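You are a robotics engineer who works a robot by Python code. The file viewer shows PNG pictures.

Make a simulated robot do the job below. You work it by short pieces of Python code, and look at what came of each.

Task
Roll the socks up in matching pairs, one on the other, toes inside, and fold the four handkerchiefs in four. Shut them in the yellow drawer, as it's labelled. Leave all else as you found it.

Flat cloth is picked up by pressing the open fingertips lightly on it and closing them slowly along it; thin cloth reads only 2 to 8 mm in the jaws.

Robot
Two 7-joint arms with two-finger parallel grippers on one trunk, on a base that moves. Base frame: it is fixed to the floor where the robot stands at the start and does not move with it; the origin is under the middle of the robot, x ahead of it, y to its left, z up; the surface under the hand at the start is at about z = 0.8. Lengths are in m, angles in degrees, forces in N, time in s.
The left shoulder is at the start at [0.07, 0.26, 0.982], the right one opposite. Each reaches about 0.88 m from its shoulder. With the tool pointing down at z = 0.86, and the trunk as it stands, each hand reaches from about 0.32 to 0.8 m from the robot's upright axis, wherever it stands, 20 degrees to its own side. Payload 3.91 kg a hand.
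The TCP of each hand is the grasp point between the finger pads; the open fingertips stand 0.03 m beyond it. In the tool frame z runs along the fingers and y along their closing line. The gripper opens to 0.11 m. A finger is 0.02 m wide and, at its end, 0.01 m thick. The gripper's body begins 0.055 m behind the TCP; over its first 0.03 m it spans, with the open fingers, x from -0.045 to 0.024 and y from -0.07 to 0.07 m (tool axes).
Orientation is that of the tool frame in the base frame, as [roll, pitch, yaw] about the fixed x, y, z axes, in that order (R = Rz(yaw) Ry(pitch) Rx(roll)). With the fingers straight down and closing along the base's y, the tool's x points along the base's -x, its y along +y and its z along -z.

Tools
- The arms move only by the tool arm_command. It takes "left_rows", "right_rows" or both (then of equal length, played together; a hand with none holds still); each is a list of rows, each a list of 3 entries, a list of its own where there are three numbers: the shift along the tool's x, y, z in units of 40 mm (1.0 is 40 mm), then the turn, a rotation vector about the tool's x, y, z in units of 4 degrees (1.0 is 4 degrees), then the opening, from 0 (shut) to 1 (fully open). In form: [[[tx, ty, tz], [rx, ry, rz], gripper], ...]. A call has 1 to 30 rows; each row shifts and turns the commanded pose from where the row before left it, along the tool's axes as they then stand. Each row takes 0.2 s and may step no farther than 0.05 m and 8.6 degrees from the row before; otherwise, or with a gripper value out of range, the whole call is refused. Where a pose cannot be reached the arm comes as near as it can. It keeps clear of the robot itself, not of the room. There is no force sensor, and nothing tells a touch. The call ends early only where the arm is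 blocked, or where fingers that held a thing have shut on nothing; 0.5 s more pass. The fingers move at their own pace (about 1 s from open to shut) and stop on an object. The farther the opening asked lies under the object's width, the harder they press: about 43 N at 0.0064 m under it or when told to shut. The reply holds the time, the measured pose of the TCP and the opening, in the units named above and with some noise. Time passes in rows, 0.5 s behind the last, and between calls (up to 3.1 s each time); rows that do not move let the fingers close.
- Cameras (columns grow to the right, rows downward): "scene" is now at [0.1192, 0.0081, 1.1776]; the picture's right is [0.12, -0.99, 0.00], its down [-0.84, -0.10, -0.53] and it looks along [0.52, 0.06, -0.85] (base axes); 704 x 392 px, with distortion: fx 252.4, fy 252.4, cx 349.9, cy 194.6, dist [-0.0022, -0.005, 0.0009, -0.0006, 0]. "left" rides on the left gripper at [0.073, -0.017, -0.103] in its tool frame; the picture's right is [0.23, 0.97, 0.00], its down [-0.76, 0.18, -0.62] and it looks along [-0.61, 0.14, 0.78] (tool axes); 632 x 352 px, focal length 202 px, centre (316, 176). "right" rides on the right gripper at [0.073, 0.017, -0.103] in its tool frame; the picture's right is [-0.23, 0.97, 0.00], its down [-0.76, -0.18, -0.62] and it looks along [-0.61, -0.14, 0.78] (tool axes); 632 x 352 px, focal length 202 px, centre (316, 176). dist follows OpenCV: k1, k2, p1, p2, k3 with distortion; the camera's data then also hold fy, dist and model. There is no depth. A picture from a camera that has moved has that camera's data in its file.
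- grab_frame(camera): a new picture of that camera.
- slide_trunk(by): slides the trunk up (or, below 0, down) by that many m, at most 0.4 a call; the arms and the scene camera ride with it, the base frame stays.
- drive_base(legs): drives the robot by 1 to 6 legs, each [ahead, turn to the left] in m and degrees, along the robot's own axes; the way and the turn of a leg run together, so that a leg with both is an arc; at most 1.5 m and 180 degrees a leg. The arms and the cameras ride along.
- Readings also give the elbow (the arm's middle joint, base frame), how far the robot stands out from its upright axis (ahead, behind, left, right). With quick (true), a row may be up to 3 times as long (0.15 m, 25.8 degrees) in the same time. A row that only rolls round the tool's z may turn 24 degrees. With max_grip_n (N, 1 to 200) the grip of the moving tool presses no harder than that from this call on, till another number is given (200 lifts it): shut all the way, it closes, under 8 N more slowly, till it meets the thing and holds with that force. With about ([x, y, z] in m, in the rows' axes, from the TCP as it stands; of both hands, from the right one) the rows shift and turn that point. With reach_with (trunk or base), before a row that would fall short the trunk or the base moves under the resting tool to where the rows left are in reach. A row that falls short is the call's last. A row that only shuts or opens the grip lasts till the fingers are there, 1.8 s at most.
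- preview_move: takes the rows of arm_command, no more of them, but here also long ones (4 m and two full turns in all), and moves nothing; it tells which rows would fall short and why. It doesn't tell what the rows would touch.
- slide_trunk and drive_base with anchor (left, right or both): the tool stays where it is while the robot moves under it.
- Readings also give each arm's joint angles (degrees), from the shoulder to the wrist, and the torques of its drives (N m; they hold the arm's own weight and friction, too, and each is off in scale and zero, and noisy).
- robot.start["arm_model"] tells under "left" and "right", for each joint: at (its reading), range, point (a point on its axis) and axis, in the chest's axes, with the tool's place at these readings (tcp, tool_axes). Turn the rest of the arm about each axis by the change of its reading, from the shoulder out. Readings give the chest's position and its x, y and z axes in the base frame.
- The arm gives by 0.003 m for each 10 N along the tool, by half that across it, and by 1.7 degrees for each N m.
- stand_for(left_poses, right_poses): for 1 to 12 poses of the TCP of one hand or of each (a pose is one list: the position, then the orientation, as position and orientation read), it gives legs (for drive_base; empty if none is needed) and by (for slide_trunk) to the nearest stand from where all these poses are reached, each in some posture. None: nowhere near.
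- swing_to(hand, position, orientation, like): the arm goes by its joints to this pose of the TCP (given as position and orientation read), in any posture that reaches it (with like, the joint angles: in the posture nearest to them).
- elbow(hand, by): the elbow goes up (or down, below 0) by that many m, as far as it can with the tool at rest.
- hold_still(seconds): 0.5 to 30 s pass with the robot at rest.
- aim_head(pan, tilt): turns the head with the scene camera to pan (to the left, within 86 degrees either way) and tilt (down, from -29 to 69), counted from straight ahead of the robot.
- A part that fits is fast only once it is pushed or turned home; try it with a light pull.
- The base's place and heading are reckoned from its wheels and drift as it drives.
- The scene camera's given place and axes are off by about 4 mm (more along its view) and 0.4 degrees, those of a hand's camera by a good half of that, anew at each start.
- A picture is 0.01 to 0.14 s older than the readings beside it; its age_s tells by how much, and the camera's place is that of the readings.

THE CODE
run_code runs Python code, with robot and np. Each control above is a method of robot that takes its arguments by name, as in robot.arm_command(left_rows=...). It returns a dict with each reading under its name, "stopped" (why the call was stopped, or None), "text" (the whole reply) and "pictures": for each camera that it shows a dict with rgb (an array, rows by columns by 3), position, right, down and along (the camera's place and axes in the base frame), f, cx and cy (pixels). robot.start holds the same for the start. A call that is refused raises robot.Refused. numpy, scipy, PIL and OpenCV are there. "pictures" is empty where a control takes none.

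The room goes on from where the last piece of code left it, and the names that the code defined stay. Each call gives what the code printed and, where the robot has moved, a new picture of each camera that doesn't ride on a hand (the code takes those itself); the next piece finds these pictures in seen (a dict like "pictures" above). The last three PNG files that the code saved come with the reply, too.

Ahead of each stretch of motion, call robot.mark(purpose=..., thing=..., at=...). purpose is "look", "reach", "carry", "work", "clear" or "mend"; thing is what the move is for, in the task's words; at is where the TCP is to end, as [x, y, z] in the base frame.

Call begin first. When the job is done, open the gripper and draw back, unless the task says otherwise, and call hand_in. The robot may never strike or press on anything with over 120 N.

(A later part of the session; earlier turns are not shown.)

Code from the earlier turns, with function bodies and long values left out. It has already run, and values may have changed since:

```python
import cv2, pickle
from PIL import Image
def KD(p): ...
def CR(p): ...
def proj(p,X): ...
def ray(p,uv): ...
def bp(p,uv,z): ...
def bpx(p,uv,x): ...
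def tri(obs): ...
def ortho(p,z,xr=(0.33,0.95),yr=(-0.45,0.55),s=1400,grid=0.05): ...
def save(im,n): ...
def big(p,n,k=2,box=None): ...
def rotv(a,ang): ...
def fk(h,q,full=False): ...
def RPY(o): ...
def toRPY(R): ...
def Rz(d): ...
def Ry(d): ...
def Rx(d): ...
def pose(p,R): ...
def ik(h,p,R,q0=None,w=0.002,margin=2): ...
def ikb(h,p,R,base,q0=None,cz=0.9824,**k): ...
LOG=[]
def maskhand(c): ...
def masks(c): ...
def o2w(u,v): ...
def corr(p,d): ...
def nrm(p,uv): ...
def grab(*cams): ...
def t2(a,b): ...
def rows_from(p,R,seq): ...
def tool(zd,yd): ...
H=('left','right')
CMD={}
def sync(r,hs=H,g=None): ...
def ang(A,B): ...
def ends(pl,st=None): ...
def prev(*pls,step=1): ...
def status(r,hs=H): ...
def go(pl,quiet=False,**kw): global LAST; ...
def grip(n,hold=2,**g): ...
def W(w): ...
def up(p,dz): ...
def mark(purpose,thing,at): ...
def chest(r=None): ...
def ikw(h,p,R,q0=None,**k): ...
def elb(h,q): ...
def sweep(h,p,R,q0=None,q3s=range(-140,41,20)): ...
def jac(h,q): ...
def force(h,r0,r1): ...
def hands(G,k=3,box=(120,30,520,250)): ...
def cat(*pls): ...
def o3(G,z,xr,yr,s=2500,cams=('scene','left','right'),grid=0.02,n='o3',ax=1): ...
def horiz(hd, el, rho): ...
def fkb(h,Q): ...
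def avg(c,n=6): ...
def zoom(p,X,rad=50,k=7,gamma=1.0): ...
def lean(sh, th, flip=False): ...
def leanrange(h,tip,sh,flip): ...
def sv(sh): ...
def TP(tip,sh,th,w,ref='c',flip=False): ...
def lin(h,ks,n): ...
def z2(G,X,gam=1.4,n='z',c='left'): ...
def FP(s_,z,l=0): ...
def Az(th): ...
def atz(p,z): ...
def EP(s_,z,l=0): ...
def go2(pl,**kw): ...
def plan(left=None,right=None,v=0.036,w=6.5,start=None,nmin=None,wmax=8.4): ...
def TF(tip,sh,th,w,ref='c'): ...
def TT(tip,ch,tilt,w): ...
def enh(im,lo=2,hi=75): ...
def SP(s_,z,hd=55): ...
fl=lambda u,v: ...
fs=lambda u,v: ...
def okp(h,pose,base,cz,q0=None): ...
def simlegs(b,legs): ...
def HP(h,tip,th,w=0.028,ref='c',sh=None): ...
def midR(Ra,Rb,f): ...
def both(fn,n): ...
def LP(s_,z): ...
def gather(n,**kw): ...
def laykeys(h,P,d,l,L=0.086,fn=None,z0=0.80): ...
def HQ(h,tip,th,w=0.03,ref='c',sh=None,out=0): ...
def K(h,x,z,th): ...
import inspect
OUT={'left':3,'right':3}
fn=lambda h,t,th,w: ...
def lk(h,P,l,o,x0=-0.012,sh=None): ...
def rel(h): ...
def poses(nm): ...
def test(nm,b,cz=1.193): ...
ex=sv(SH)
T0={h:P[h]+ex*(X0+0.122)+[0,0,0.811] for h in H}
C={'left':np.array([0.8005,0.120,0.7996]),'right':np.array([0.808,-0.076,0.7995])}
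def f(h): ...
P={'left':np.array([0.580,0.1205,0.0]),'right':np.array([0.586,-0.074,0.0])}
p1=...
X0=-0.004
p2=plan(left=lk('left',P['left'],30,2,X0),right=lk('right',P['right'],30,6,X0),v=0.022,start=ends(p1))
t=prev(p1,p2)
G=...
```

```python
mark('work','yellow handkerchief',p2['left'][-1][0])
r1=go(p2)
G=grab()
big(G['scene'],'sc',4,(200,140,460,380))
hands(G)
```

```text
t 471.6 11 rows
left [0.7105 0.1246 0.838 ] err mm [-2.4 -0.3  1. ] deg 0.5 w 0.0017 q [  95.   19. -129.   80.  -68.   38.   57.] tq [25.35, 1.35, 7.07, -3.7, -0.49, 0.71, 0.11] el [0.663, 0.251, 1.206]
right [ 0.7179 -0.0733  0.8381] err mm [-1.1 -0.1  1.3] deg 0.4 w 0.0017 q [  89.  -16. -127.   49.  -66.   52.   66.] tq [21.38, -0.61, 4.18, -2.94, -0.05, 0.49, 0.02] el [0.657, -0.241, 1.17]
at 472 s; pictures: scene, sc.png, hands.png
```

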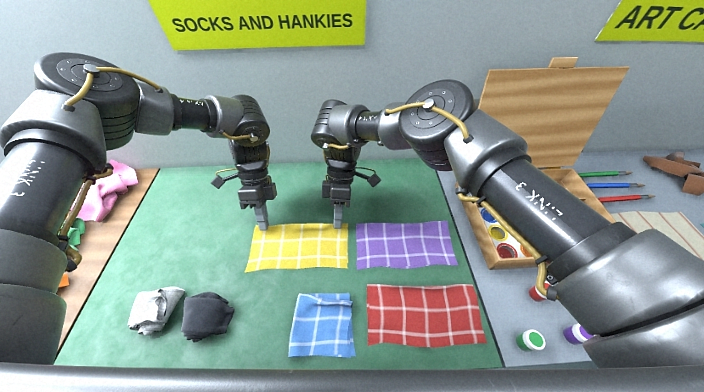

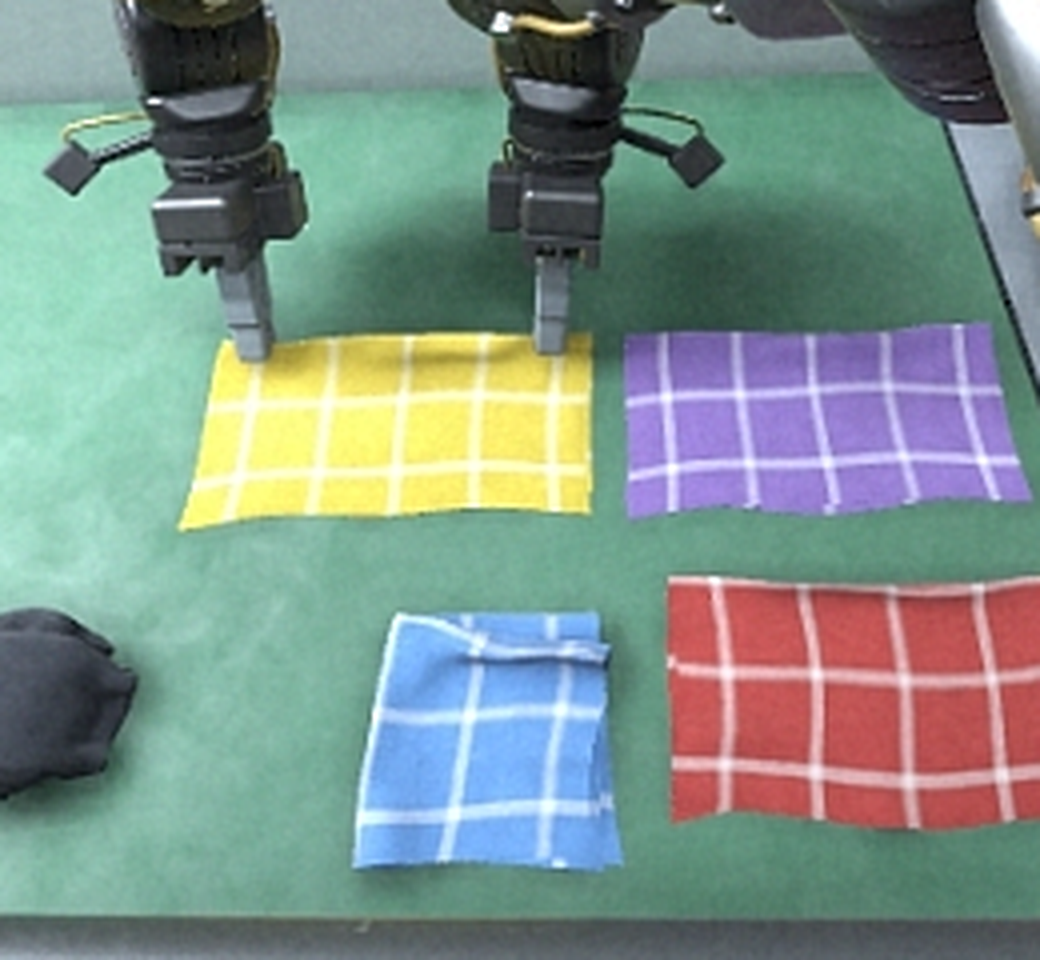

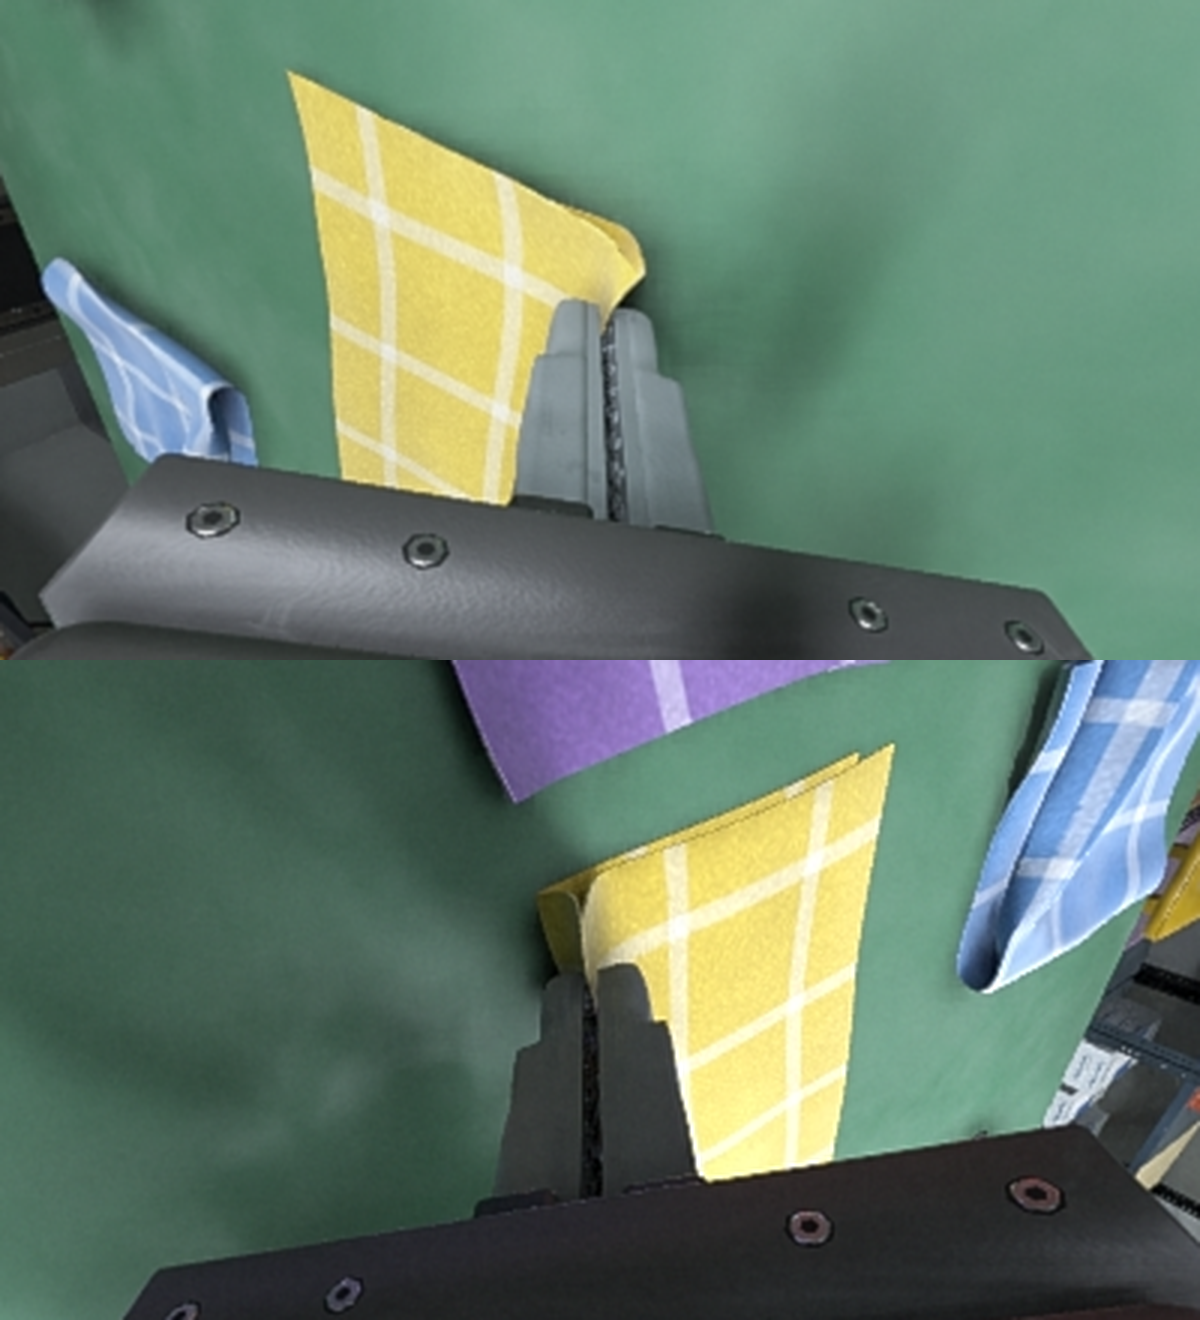

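```python
T0={h:P[h]+ex*(X0+0.122)+[0,0,0.811] for h in H}
LN={'left':(30,2),'right':(30,6)}
p1=both(rel,[2,3,2])
p2=plan(**{h:[HQ(h,T0[h]+ex*0.055+[0,0,0.014],0,0.044,out=3),HQ(h,T0[h]+ex*0.04+[0,0.03 if h=='left' else -0.05,0.09],0,0.06,out=3)] for h in H},start=ends(p1))
t=prev(p1,p2)
mark('clear','yellow handkerchief',p2['left'][-1][0]); go(cat(p1,p2))
G={c:avg(c,4) for c in ['scene','left','right']}
o3(G,0.7985,(0.38,0.78),(-0.43,0.40),s=2000,cams=('scene',),grid=0.02)
```

```text
12 rows: every row is in reach
t 474.6 12 rows
left [0.7357 0.156  0.9322] err mm [-2.2 -0.2  1.2] deg 0.4 w 0.0601 q [ 110.   36. -122.  109.  -63.   10.   72.] tq [22.27, -0.76, 9.45, -3.3, -0.16, 0.3, 0.12] el [0.605, 0.3491, 1.288]
right [ 0.7429 -0.1207  0.9326] err mm [-1.1  0.7  1.6] deg 0.4 w 0.0597 q [ 103.    2. -110.   90.  -67.   13.   89.] tq [20.72, 1.41, 7.03, -2.3, 0.08, 0.12, 0.03] el [0.675, -0.353, 1.269]
at 475 s; pictures: scene, o3.png
```

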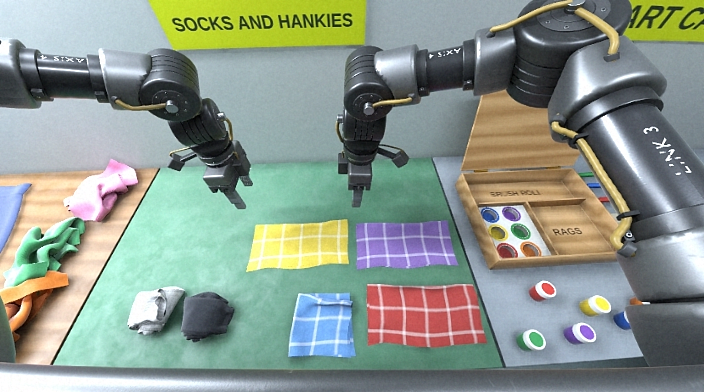

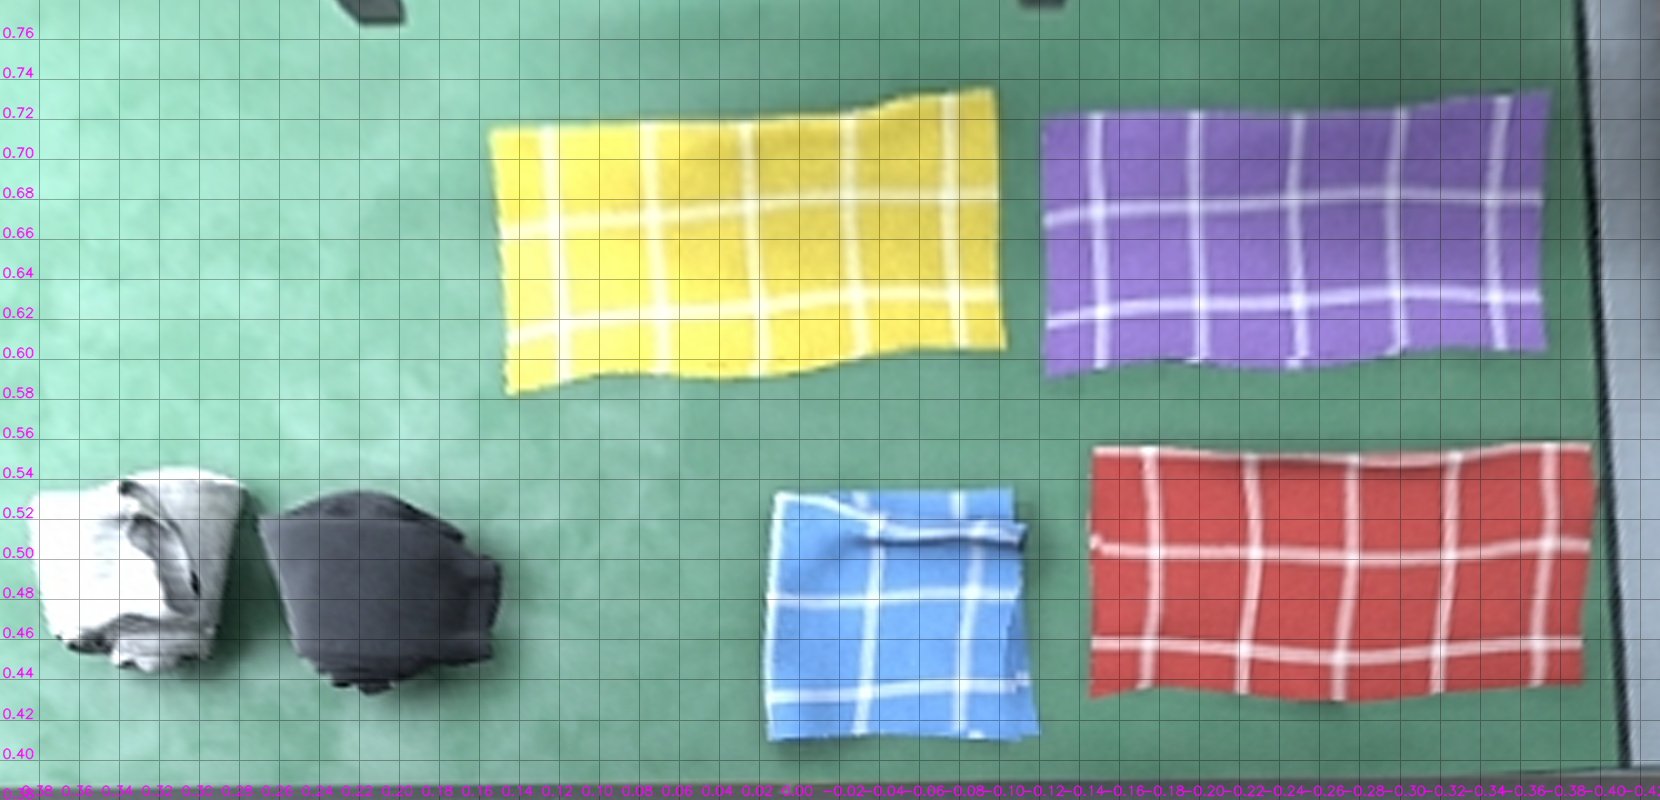

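```python
def HY(tip,t=0,l=0,w=0.08,cam='near',ref='c',yaw=3):
    """closing line along the table's y; fingers point forward by t; the hand's top leans to +y by l; ref L/R = left/right pad edge"""
    R0=lean(90,0,cam=='away'); R=Rz(yaw)@Rx(-l)@Ry(-t)@R0
    yv=Rz(yaw)@Rx(-l)@np.array([0,1.,0])
    c=np.array(tip,float)+{'c':0,'R':.5,'L':-.5}[ref]*w*yv
    return (c-0.03*R[:,2],R,W(w))
print(HY([0,0,0],20,30)[1].round(2))
import time
def okq(h,pose,b,cz):
    R=pose[1]; best=None
    for q0 in ([100,20,-118,95,-62,10,0],[60,30,-118,110,-30,10,0]):
        t,T=fk(h,q0); T=Rz(b[2])@T
        # choose roll
        cands=sorted([-170,-90,0,90,170],key=lambda a: ang(Rz(b[2])@fk(h,q0[:6]+[a])[1],R))[:2]
        for a in cands:
            s=ikb(h,pose[0],R,b,q0[:6]+[a],cz,margin=3)
            if s[1]<1e-3 and s[2]<.3: return s[0]
    return None
t0=time.time()
for cz in (1.193,):
  for cam in ('near','away'):
    print('cam',cam,'reach map in robot frame, LEFT arm; rows x ahead, cols y from +0.35 to -0.25; place z=.67 | pick z=.80')
    for x in (0.66,0.6,0.52,0.36,0.30,0.24):
        print(x,''.join('Y' if okq('left',HY([x,y,0.67 if x<0.4 else 0.80],0,0,cam=cam,yaw=0),(0,0,0),cz) is not None else '-' for y in (0.35,0.25,0.15,0.05,-0.02,-0.08,-0.15,-0.22)))
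print(time.time()-t0)
```

```text
[[-0.93 -0.05  0.37]
 [-0.22  0.86 -0.45]
 [-0.3  -0.5  -0.81]]
cam near reach map in robot frame, LEFT arm; rows x ahead, cols y from +0.35 to -0.25; place z=.67 | pick z=.80
0.66 YYYY----
0.6 YYYYY---
0.52 YYYYYY--
0.36 YY-YYY--
0.3 YYYYYY--
0.24 Y-YYYY--
cam away reach map in robot frame, LEFT arm; rows x ahead, cols y from +0.35 to -0.25; place z=.67 | pick z=.80
0.66 YYYY----
0.6 YYYYY---
0.52 YYYYYY--
0.36 YYYYYY--
0.3 YYYYYY--
0.24 YYYYYY--
9.624656438827515
at 475 s; pictures: none, as the robot has not moved
```

```python
GL=LOG[-2]['left']
print('basket',bp(GL,(150,170),0.1),bp(GL,(175,163),0.0), bp(GL,(128,175),0.2))
save(np.vstack([np.array(Image.fromarray(G[c]['rgb']).resize((1264,704))) for c in H]),'hands')
b=(-0.09,-0.125,3.5)
for x in (0.355,0.25,0.15,0.08):
  for th in (-50,-35):
    q=okq('left',HQ('left',[x,0.04-(0.355-x)*0.06,0.685],th,0.02,sh=3.5),b,1.193)
    print(x,th,None if q is None else q.round())
```

```text
basket [-0.5023 -1.0001  0.1   ] [-0.3827 -0.9666  0.    ] [-0.5706 -0.9891  0.2   ]
0.355 -50 [  61.   16. -122.  109.  -56.  -89.   87.]
0.355 -35 [  75.    9. -132.  111.  -61.  -63.  105.]
0.25 -50 [  49.   20. -123.  119.  -41. -107.   71.]
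0.25 -35 [ 38.  31. -98. 124. -31. -93.  37.]
0.15 -50 [ -22.   19.  -74.  121.   80.  -26. -102.]
0.15 -35 [  39.   25. -119.  130.  -27. -108.   52.]
0.08 -50 [-30.  20. -78. 120.  81. -16. -99.]
0.08 -35 None
at 475 s; pictures: hands.png
```

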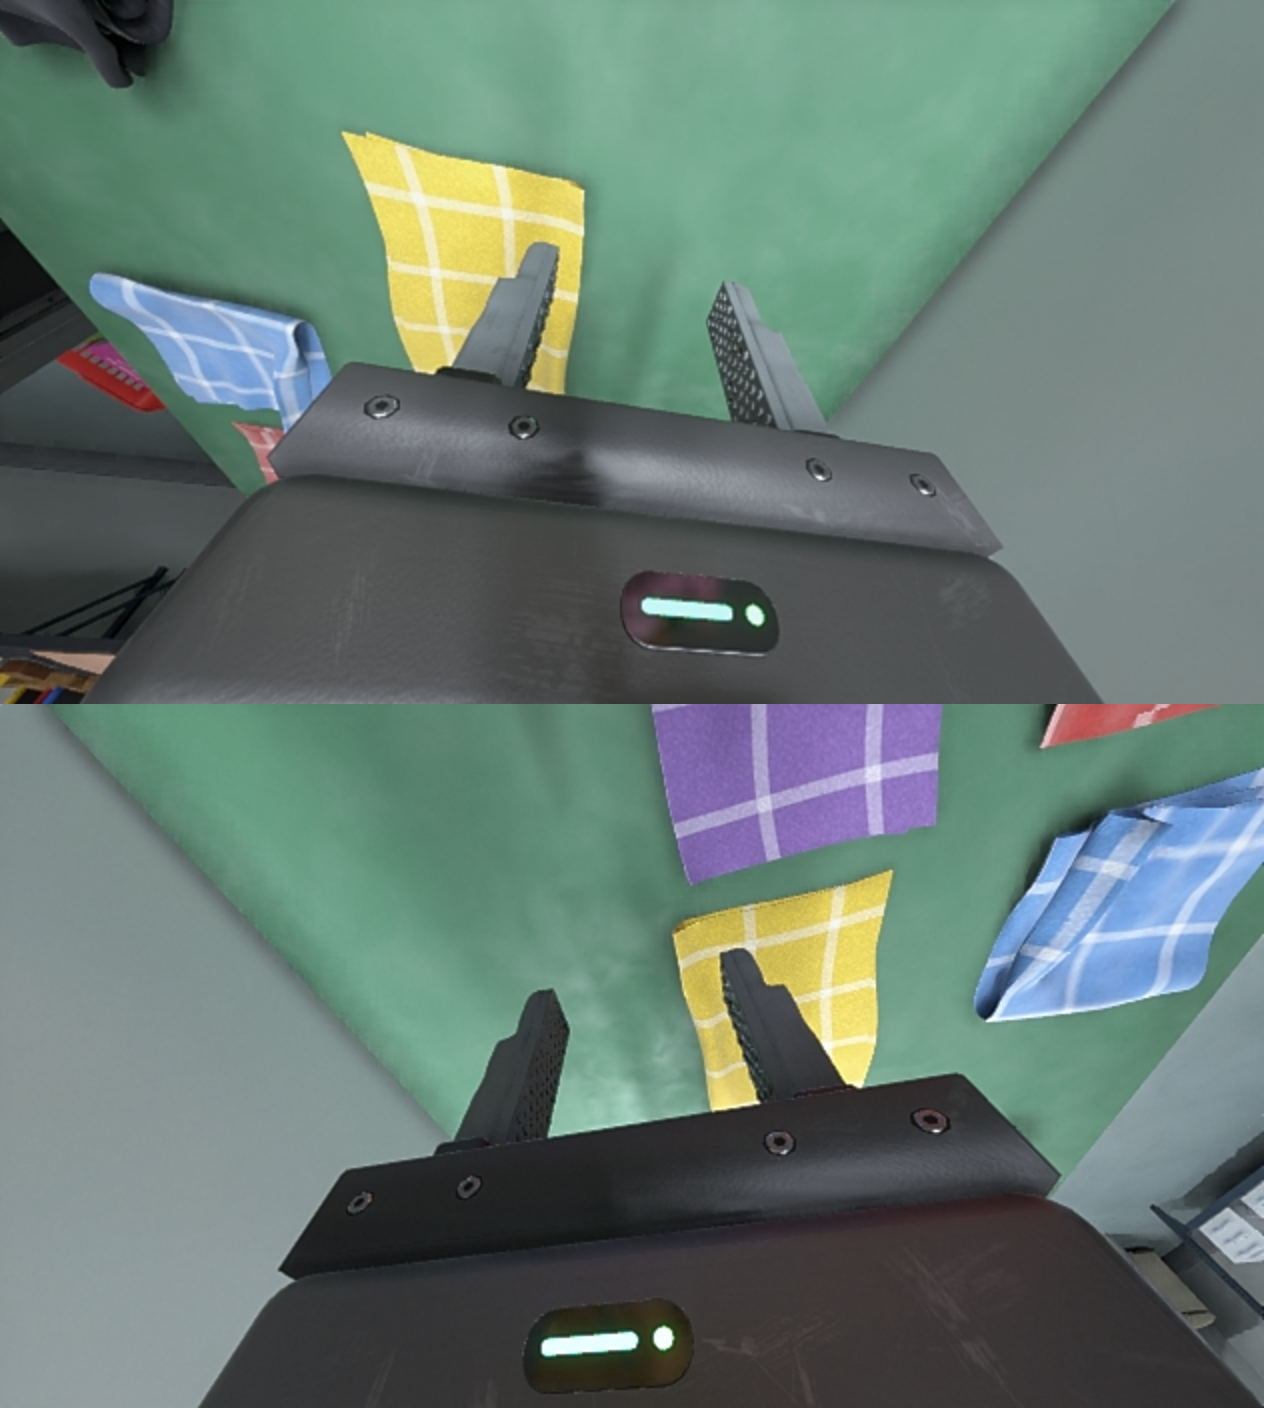

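```python
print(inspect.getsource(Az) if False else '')
for b in ((-0.10,-0.125,3.5),(-0.13,-0.125,3.5)):
  print(b)
  for nm,p in (('white pick',HQ('left',[0.50,0.315,0.803],0,0.11,sh=3)),('white hi',HQ('left',[0.48,0.315,0.88],0,0.11,sh=3)),('white place',HQ('left',[0.26,0.29,0.67],0,0.11,sh=3)),('black pick',HQ('left',[0.48,0.195,0.803],0,0.11,sh=3)),('black place',HQ('left',[0.27,-0.17,0.67],0,0.11,sh=3)),('black above',HQ('left',[0.27,-0.17,0.84],0,0.11,sh=3)),('blue',HY([0.47,0.0,0.80],0,0,0.04)),('blue place',HY([0.26,0.09,0.68],0,30,0.04)),('blue place2',HY([0.26,-0.02,0.78],0,0,0.04))):
    q=okq('left',p,b,1.193); print(' ',nm,None if q is None else q.round())
  for x,th in ((0.355,-42),(0.25,-32),(0.15,-22),(0.08,-15),(0.08,-25),(0.08,0)):
    q=okq('left',HQ('left',[x,0.04-(0.355-x)*0.06,0.685],th,0.02,sh=3.5),b,1.193)
    print(' ',x,th,None if q is None else q.round())
```

```text
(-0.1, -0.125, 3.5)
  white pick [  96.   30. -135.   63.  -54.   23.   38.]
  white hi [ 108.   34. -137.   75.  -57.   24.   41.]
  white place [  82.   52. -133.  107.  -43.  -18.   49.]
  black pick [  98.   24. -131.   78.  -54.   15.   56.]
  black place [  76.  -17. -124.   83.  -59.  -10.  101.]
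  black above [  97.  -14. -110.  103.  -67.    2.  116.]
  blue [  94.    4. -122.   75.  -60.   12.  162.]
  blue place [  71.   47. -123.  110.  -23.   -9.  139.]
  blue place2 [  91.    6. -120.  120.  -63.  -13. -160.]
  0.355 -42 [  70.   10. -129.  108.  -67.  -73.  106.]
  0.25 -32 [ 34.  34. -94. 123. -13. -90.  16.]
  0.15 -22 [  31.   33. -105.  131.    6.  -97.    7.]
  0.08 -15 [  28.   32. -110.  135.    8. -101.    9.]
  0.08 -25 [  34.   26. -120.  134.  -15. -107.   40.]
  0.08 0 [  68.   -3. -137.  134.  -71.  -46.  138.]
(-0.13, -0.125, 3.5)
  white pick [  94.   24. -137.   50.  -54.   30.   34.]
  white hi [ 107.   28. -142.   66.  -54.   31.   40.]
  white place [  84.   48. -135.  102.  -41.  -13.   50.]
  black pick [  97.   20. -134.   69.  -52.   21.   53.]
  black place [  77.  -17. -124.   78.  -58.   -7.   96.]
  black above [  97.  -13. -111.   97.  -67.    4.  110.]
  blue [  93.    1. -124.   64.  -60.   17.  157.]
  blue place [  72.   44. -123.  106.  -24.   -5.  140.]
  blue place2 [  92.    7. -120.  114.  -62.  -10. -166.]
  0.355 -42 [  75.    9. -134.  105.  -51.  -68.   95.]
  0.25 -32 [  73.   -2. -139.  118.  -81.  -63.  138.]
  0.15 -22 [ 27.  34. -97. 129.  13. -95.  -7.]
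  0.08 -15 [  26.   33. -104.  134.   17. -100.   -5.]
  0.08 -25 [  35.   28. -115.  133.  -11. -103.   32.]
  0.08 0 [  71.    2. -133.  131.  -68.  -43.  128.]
at 475 s; pictures: none, as the robot has not moved
```

```python
mark('reach','yellow drawer handle',[0.38,0.16,0.93])
r=robot.drive_base(legs=[[-0.343,2.8]]); LAST=r
def resync(r,old,new):
    """carry the commanded poses along with the base, corrected to the readings"""
    sync(r)
sync(r); print(r['stopped'],r['robot x, y, heading'],r['chest position']); status(r)
G={c:avg(c,4) for c in ['scene','left','right']}
big(G['scene'],'sc',2)
save(np.vstack([np.array(Image.fromarray(G[c]['rgb']).resize((1264,704))) for c in H]),'hands')
```

```text
None [-0.1126, -0.133, 3.2] [-0.1137, -0.1283, 1.1946]
left [0.3771 0.1665 0.9328] err mm [0. 0. 0.] deg 0.0 w 0.0601 q [ 110.   36. -122.  109.  -63.    9.   72.] tq [22.38, -0.28, 9.64, -3.4, -0.16, 0.0, 0.13] el [0.239, 0.353, 1.288]
right [ 0.397  -0.1093  0.9331] err mm [0. 0. 0.] deg 0.0 w 0.0597 q [ 103.    1. -110.   90.  -67.   13.   89.] tq [20.85, 1.43, 7.48, -1.56, 0.17, -0.09, 0.04] el [0.341, -0.344, 1.269]
at 477 s; pictures: scene, sc.png, hands.png
```

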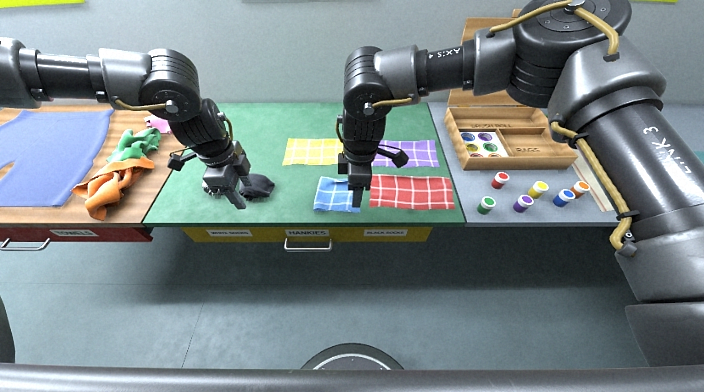

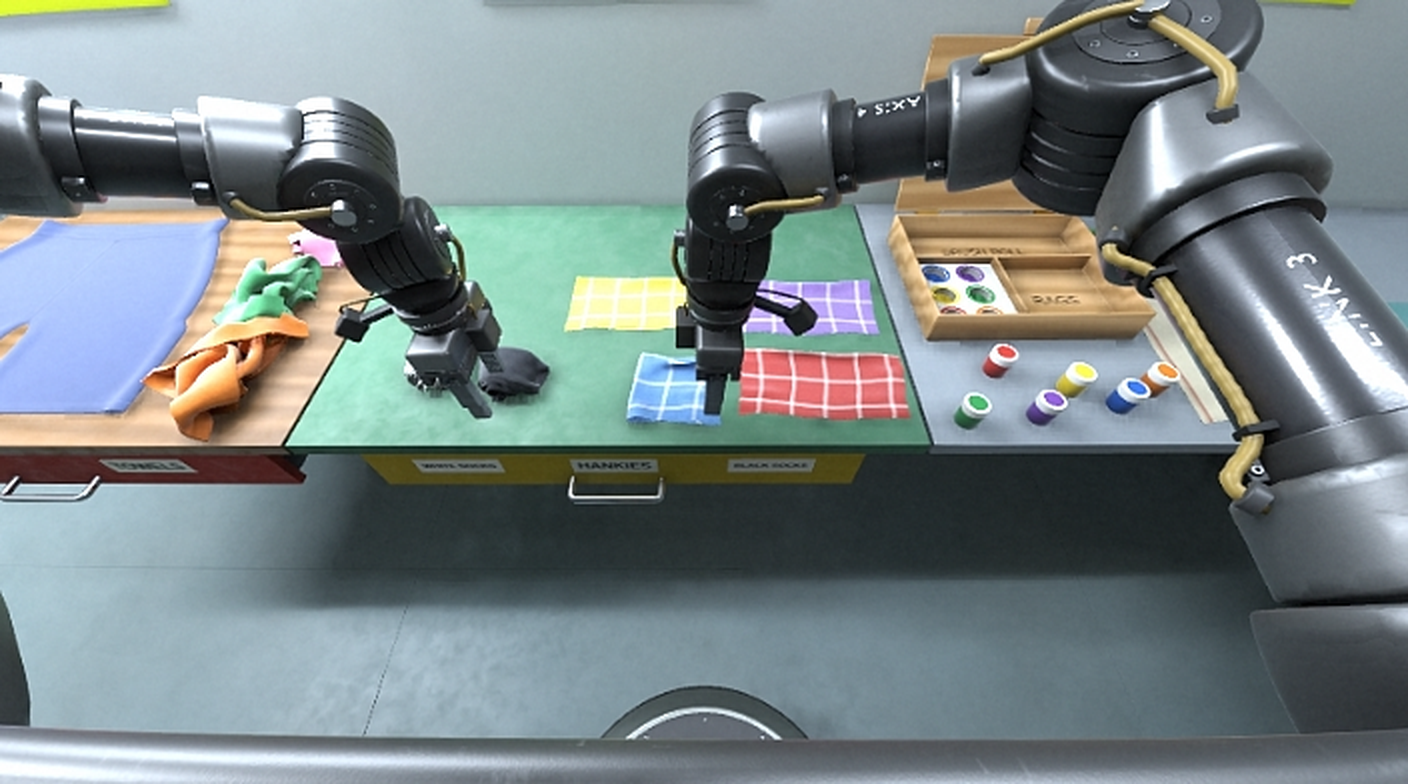

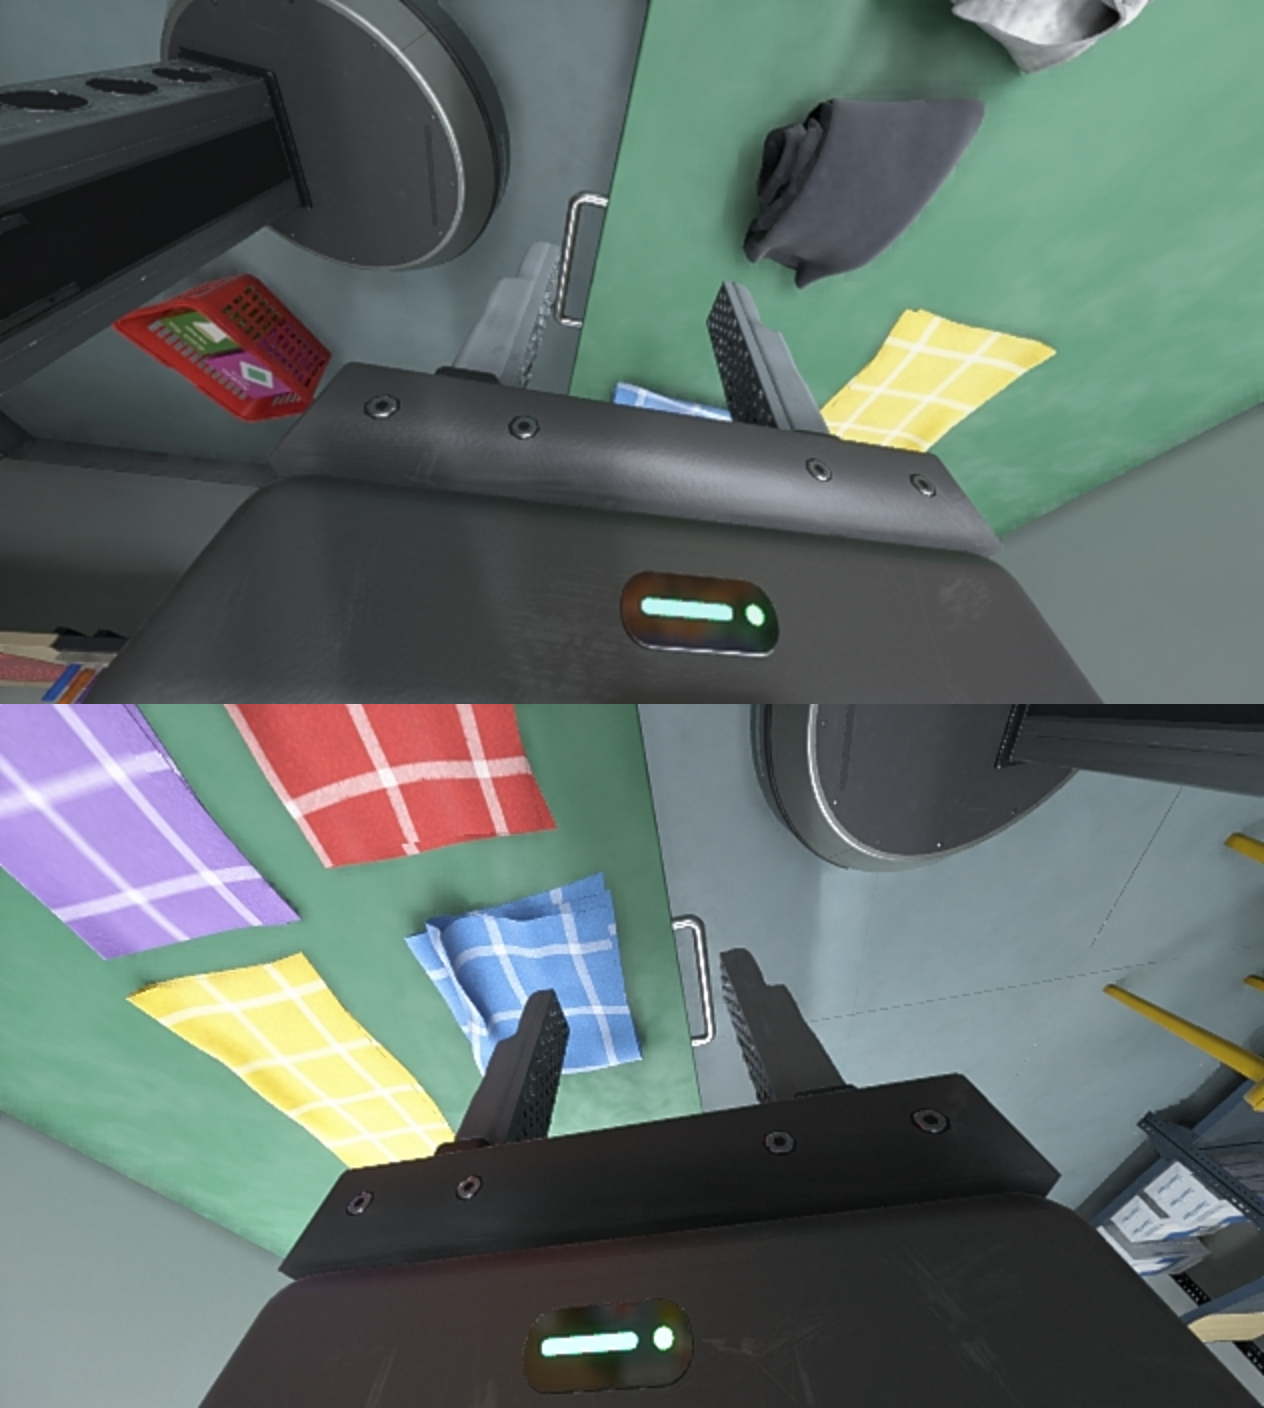

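```python
A,e=tri([(G['left'],np.array([576,198])/2-.25),(G['right'],np.array([711,338])/2-.25),(G['scene'],np.array([571,499])/2-.25)]); print(A,e)
B,e=tri([(G['left'],np.array([559,319])/2-.25),(G['right'],np.array([697,216])/2-.25),(G['scene'],np.array([662,499])/2-.25)]); print(B,e)
print('hands only',tri([(G['left'],np.array([576,198])/2-.25),(G['right'],np.array([711,338])/2-.25)]),tri([(G['left'],np.array([559,319])/2-.25),(G['right'],np.array([697,216])/2-.25)]))
S=G['scene']; z=(A[2]+B[2])/2
print('mounts',bp(S,np.array([574,481])/2,z),bp(S,np.array([660,481])/2,z))
print('table edge',[bp(G['left'],np.array(u)/2,0.7985) for u in ((649,0),(571,390))],[bp(G['right'],np.array(u)/2,0.7985) for u in ((637,0),(703,405))], [bp(S,np.array(u)/2,0.7985) for u in ((290,446),(930,445))])
big(S,'sc',8,(260,205,360,265))
```

```text
[0.3433 0.1023 0.6872] [1.6910552190154973, 0.9114328780209754, 1.0379709544230373]
[ 0.3522 -0.0357  0.6815] [1.535807329663373, 1.3797730363561944, 0.6596771821309172]
hands only (array([0.3447, 0.1026, 0.6899]), [0.7997651843530854, 0.6196861368262022]) (array([ 0.353 , -0.0347,  0.6832]), [1.2047291416317158, 1.4782195368433004])
mounts [0.371  0.1027 0.6844] [ 0.3786 -0.0319  0.6844]
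table edge [array([0.3614, 0.2415, 0.7985]), array([ 0.379 , -0.0151,  0.7985])] [array([ 0.3826, -0.1865,  0.7985]), array([0.3659, 0.0853, 0.7985])] [array([0.3446, 0.4734, 0.7985]), array([ 0.3959, -0.4121,  0.7985])]
at 477 s; pictures: sc.png
```

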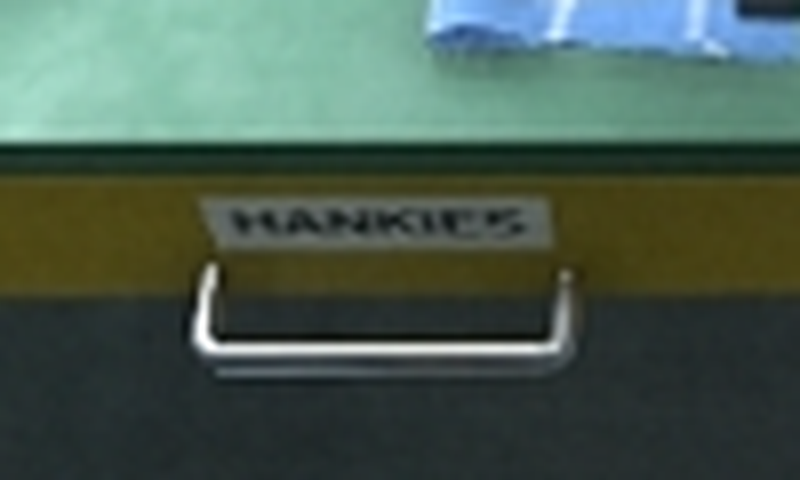

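```python
SH=3.4; ex=sv(SH); ey=sv(SH+90)
BAR=np.array([0.348,0.036,0.686])
def HB(bar,th,w,depth=0.014,off=0):
    t=np.radians(-th); zd=ex*np.sin(t)-np.array([0,0,np.cos(t)]); yd=ex*np.cos(t)+np.array([0,0,np.sin(t)])
    return HQ('left',bar+zd*depth+yd*off,th,w)
p1=plan(left=[HQ('left',[0.325,0.125,0.875],-16,0.05),HQ('left',[0.29,0.06,0.79],-36,0.04),HB(BAR,-45,0.034,-0.035)],
        right=[HY([0.40,-0.17,0.91],4,0,0.065,'away',yaw=-62),HY([0.405,-0.27,0.915],8,0,0.075,'away',yaw=-28),HY([0.41,-0.36,0.915],10,0,0.08,'away',yaw=0)],v=0.04,w=7.5)
print(ang(CMD['right'][1],HY([0,0,0],4,0,0.065,'away',yaw=-62)[1]))
t=prev(p1)
```

```text
24.888815672279993
14 rows: left hand would fall short: row 9, 10, 11 (row 9: joint 3, 5 at its end (1 is at the shoulder); short by 0.003 m and 1.0 degrees; another posture of the arm reaches the last pose; with reach_with the robot looks for a place from which the rows are in reach)
at 477 s; pictures: scene
```

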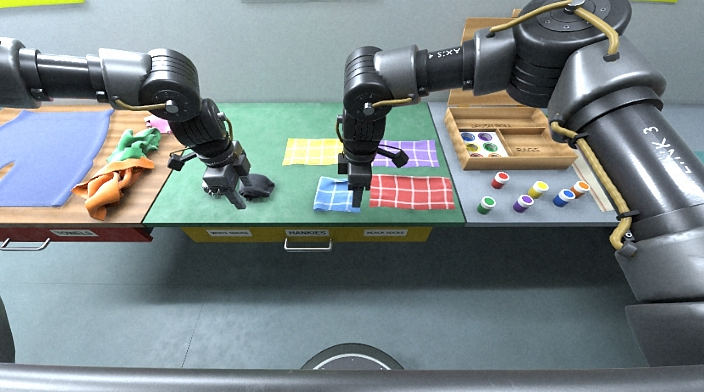

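```python
def skew(pose,a):
    p,R,g=pose; tip=p+0.016*R[:,2]; R2=R@Ry(a); return (tip-0.016*R2[:,2],R2,g)
print(skew(HB(BAR,-45,0.03),-20)[1][:,2])
RP=[HY([0.40,-0.17,0.91],4,0,0.065,'away',yaw=-62),HY([0.405,-0.27,0.915],8,0,0.075,'away',yaw=-28),HY([0.41,-0.36,0.915],10,0,0.08,'away',yaw=0)]
for a in (0,-12,-24):
  for the in (-45,-25,-5):
    p1=plan(left=[skew(HQ('left',[0.33,0.13,0.875],-12,0.05),a*.5),skew(HQ('left',[0.30,0.07,0.785],-30,0.04),a),skew(HB(BAR,-43,0.034,-0.035),a)],right=RP,v=0.04,w=7.5)
    p2=plan(left=[skew(HB(BAR,-43,0.034),a),skew(HB(BAR-ex*0.06,-43,0.0),a),skew(HB(BAR-ex*0.28,the,0.0),a)],start=ends(p1))
    print(a,the,end=' '); prev(p1,p2)
```

```text
[ 0.6836 -0.302  -0.6645]
0 -45 25 rows: left hand would fall short: row 23, 24, 25 (row 23: joint 3, 6 at its end (1 is at the shoulder); short by 0.017 m and 1.0 degrees; the last pose is in reach with the trunk moved by 0.05 m; with reach_with the robot looks for a place from which the rows are in reach)
0 -25 25 rows: every row is in reach
0 -5 25 rows: every row is in reach
-12 -45 25 rows: every row is in reach
-12 -25 25 rows: every row is in reach
-12 -5 25 rows: every row is in reach
-24 -45 25 rows: every row is in reach
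-24 -25 25 rows: every row is in reach
-24 -5 25 rows: every row is in reach
at 477 s; pictures: scene
```

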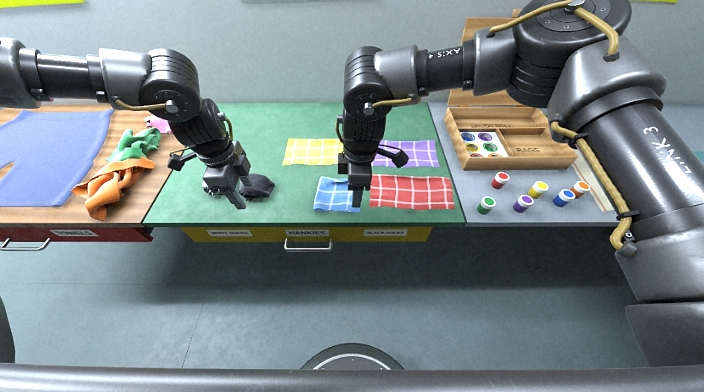

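```python
a=-12
p1=plan(left=[skew(HQ('left',[0.33,0.13,0.875],-12,0.05),a*.5),skew(HQ('left',[0.30,0.07,0.785],-30,0.04),a),skew(HB(BAR,-43,0.034,-0.030),a)],right=RP,v=0.04,w=7.5)
mark('reach','yellow drawer handle',p1['left'][-1][0])
r0=go(p1)
G={c:avg(c,3) for c in ['scene','left','right']}
im=np.array(Image.fromarray(G['left']['rgb']).resize((1896,1056),Image.LANCZOS))
for X in (A,B,BAR):
    u=proj(G['left'],X)[0]*3+1; cv2.circle(im,(int(u[0]),int(u[1])),5,(255,0,255),1)
save(im,'l')
```

```text
t 480.8 14 rows
left [0.3082 0.0371 0.7293] err mm [ 1.   0.2 -0.3] deg 0.2 w 0.0333 q [  55.   34. -125.  118.   38.  -67.   -9.] tq [16.07, 4.73, 6.94, 1.51, 0.46, 0.34, 0.14] el [0.191, 0.34, 0.993]
right [ 0.4059 -0.3606  0.9438] err mm [ 1.1 -0.6 -0.7] deg 0.1 w 0.0785 q [ 113.   35. -123.  117.  -63.   -2.   -8.] tq [19.26, -2.12, 6.72, -1.0, 0.04, -0.16, 0.12] el [0.289, -0.561, 1.304]
at 481 s; pictures: scene, l.png
```

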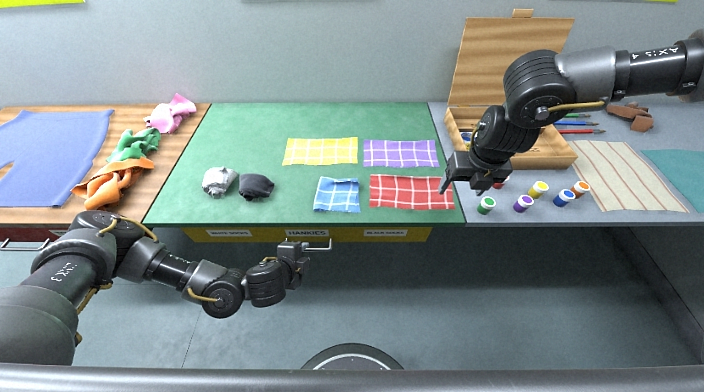

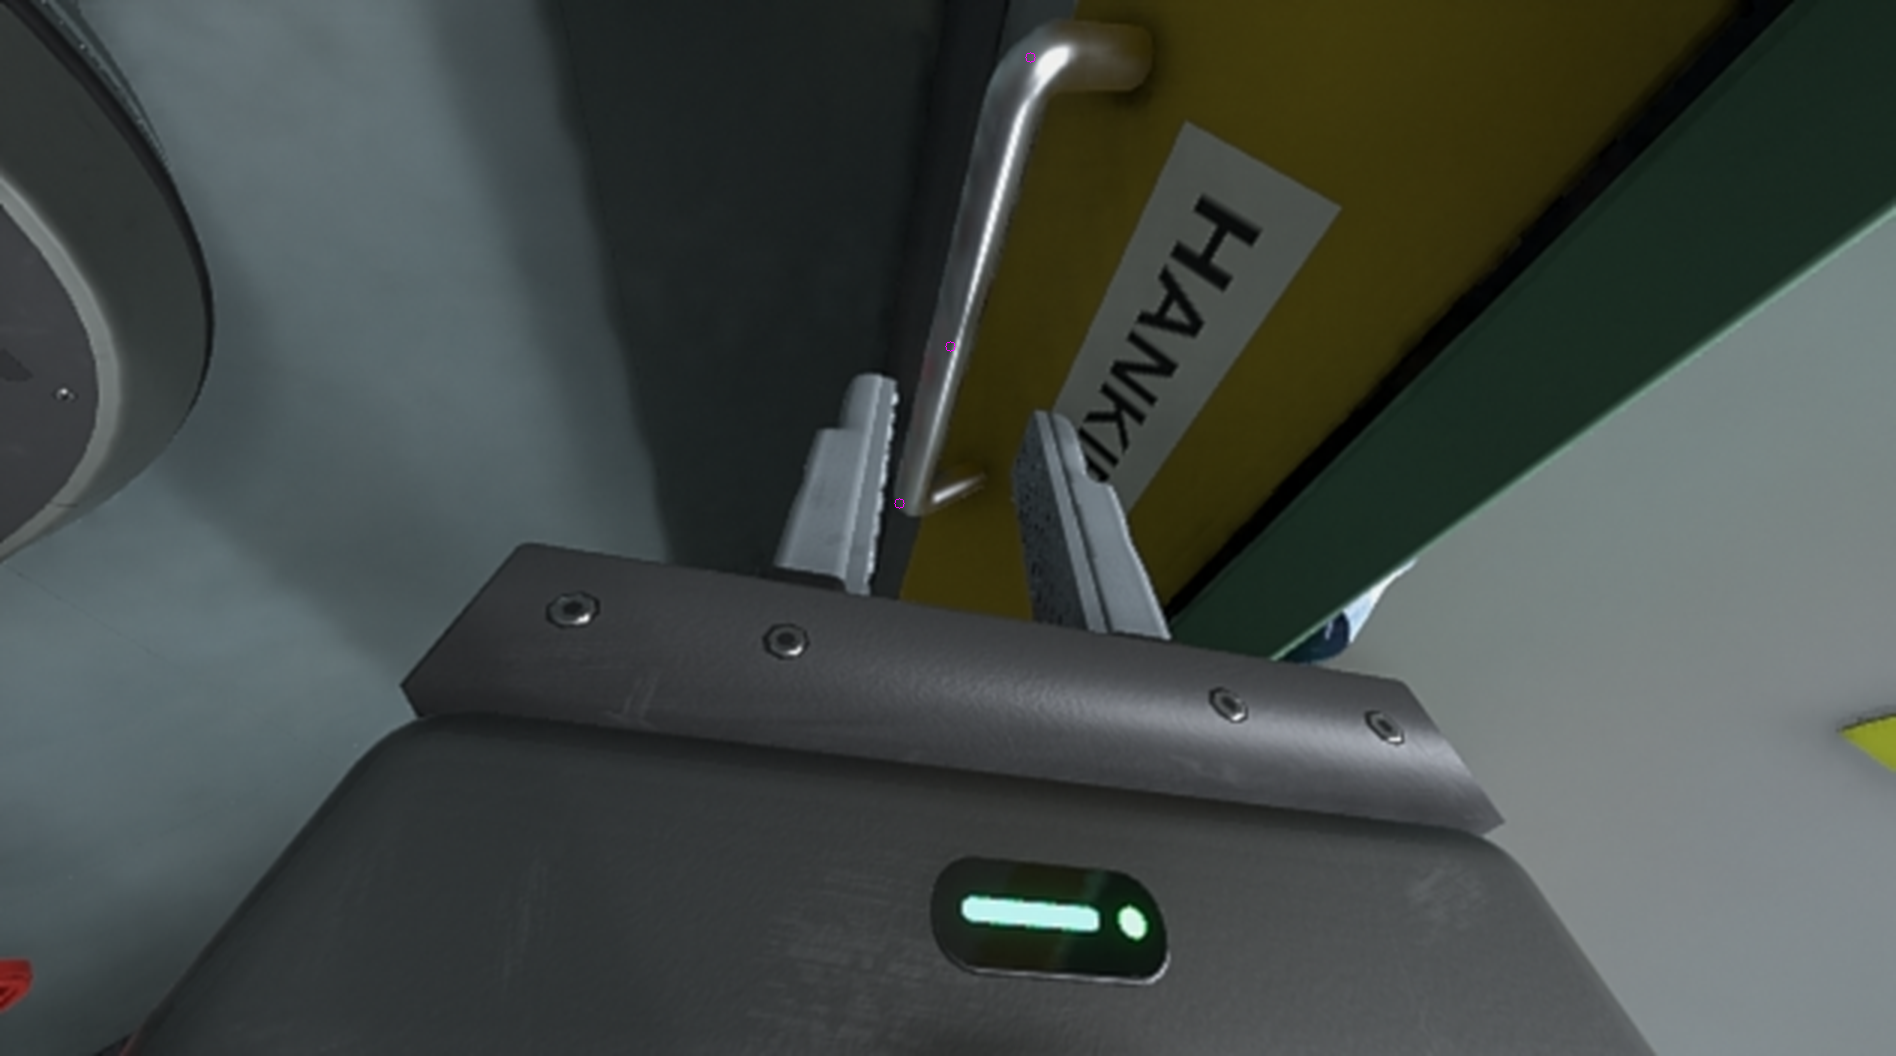

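```python
print('mount',bp(G['left'],np.array([1135,58])/3,0.686))
BAR=np.array([0.349,0.036,0.686])
p1=plan(left=[skew(HB(BAR,-43,0.032,0.015),a)],nmin=[3])
mark('reach','yellow drawer handle',p1['left'][-1][0]); go(p1)
mark('work','yellow drawer',skew(HB(BAR-ex*0.05,-43,0,0.015),a)[0])
r0=go(grip(1,0,left=0.0))
print(r0['left_width'])
if r0['left_width']>0.005:
    r1=go(plan(left=[skew(HB(BAR-ex*0.05,-43,0,0.015),a)],v=0.014))
    print('force',force('left',r0,r1))
G=grab('left'); big(G['left'],'l',2)
```

```text
mount [0.3796 0.1045 0.686 ]
t 481.8 3 rows
left [0.3397 0.0383 0.6961] err mm [ 0.9 -0.4 -0.6] deg 0.2 w 0.0333 q [  53.   34. -118.  108.   22.  -61.    3.] tq [16.98, 5.23, 7.51, 0.95, 0.61, 0.34, 0.11] el [0.187, 0.336, 0.985]
t 482.5 1 rows
left [0.337  0.0384 0.6932] err mm [-1.8 -0.3 -3.5] deg 0.6 w 0.0116 q [  53.   34. -118.  108.   22.  -61.    3.] tq [22.56, 5.35, 12.93, 1.03, 1.69, 0.2, -0.07] el [0.186, 0.336, 0.984]
0.0116
t 483.9 5 rows
left [0.2955 0.0361 0.6932] err mm [ 6.6  0.3 -3.5] deg 0.3 w 0.0116 q [  47.   33. -123.  112.   46.  -63.  -18.] tq [11.13, 5.02, 3.82, 5.46, 0.27, 0.39, 0.07] el [0.165, 0.331, 0.957]
force [22.4326 -1.3603  1.2876]
at 484 s; pictures: scene, l.png
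```

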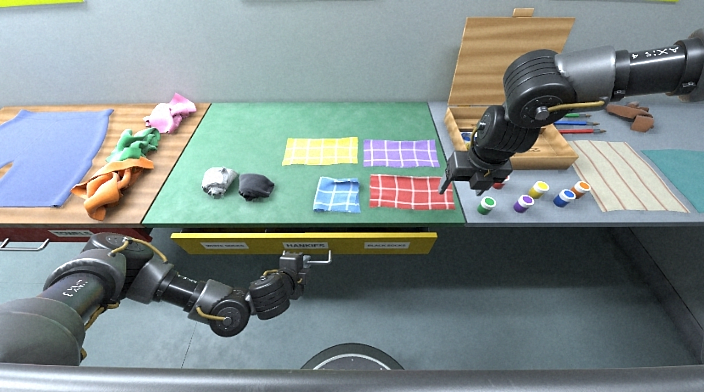

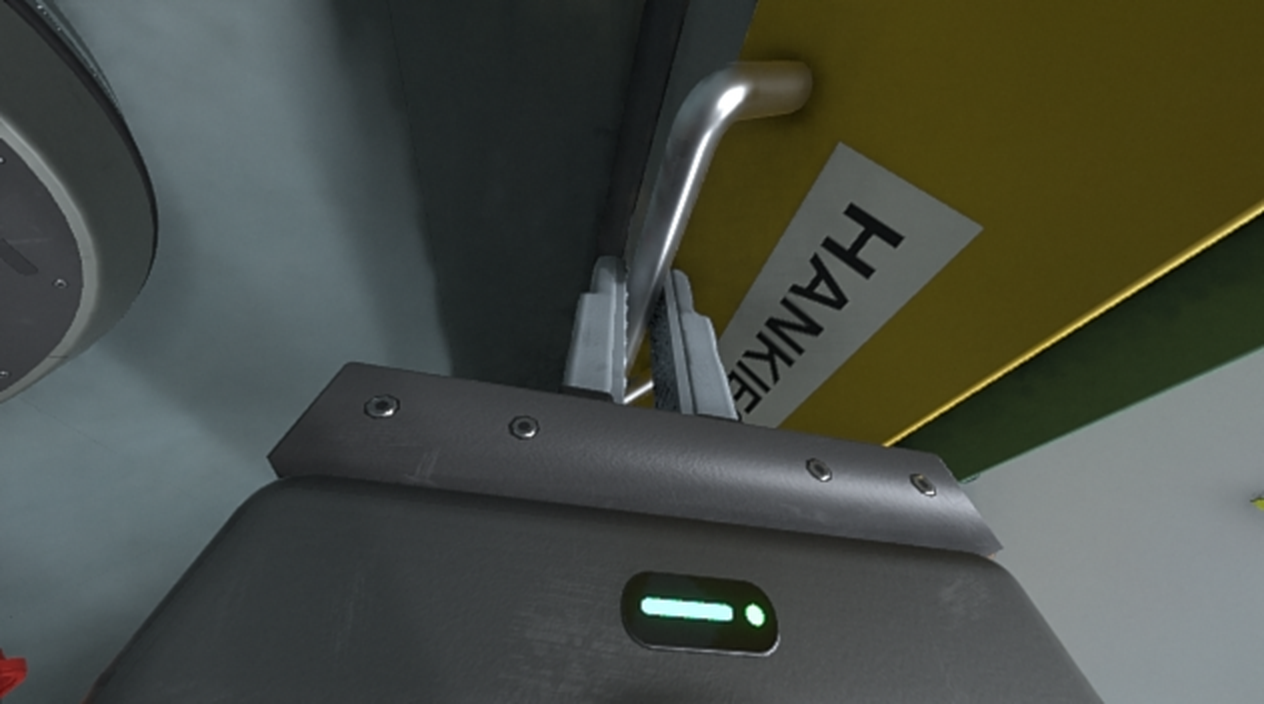

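```python
BAR=np.array([0.349,0.036,0.683])
mark('work','yellow drawer',skew(HB(BAR-ex*0.21,-43,0,0.015),a)[0])
p=plan(left=[skew(HB(BAR-ex*0.21,-43,0,0.015),a)],v=0.02); prev(p)
r2=go(p)
G=grab('scene'); big(G['scene'],'sc',3,(120,160,520,392))
```

```text
10 rows: every row is in reach
t 486.2 10 rows
left [0.137  0.0274 0.6932] err mm [ 7.8  1.1 -0.5] deg 0.7 w 0.0116 q [  2.  31. -97. 123.  81. -44. -80.] tq [-5.78, 4.68, -5.64, 3.09, -0.7, -1.57, -0.11] el [-0.058, 0.305, 0.855]
at 486 s; pictures: scene, sc.png
```

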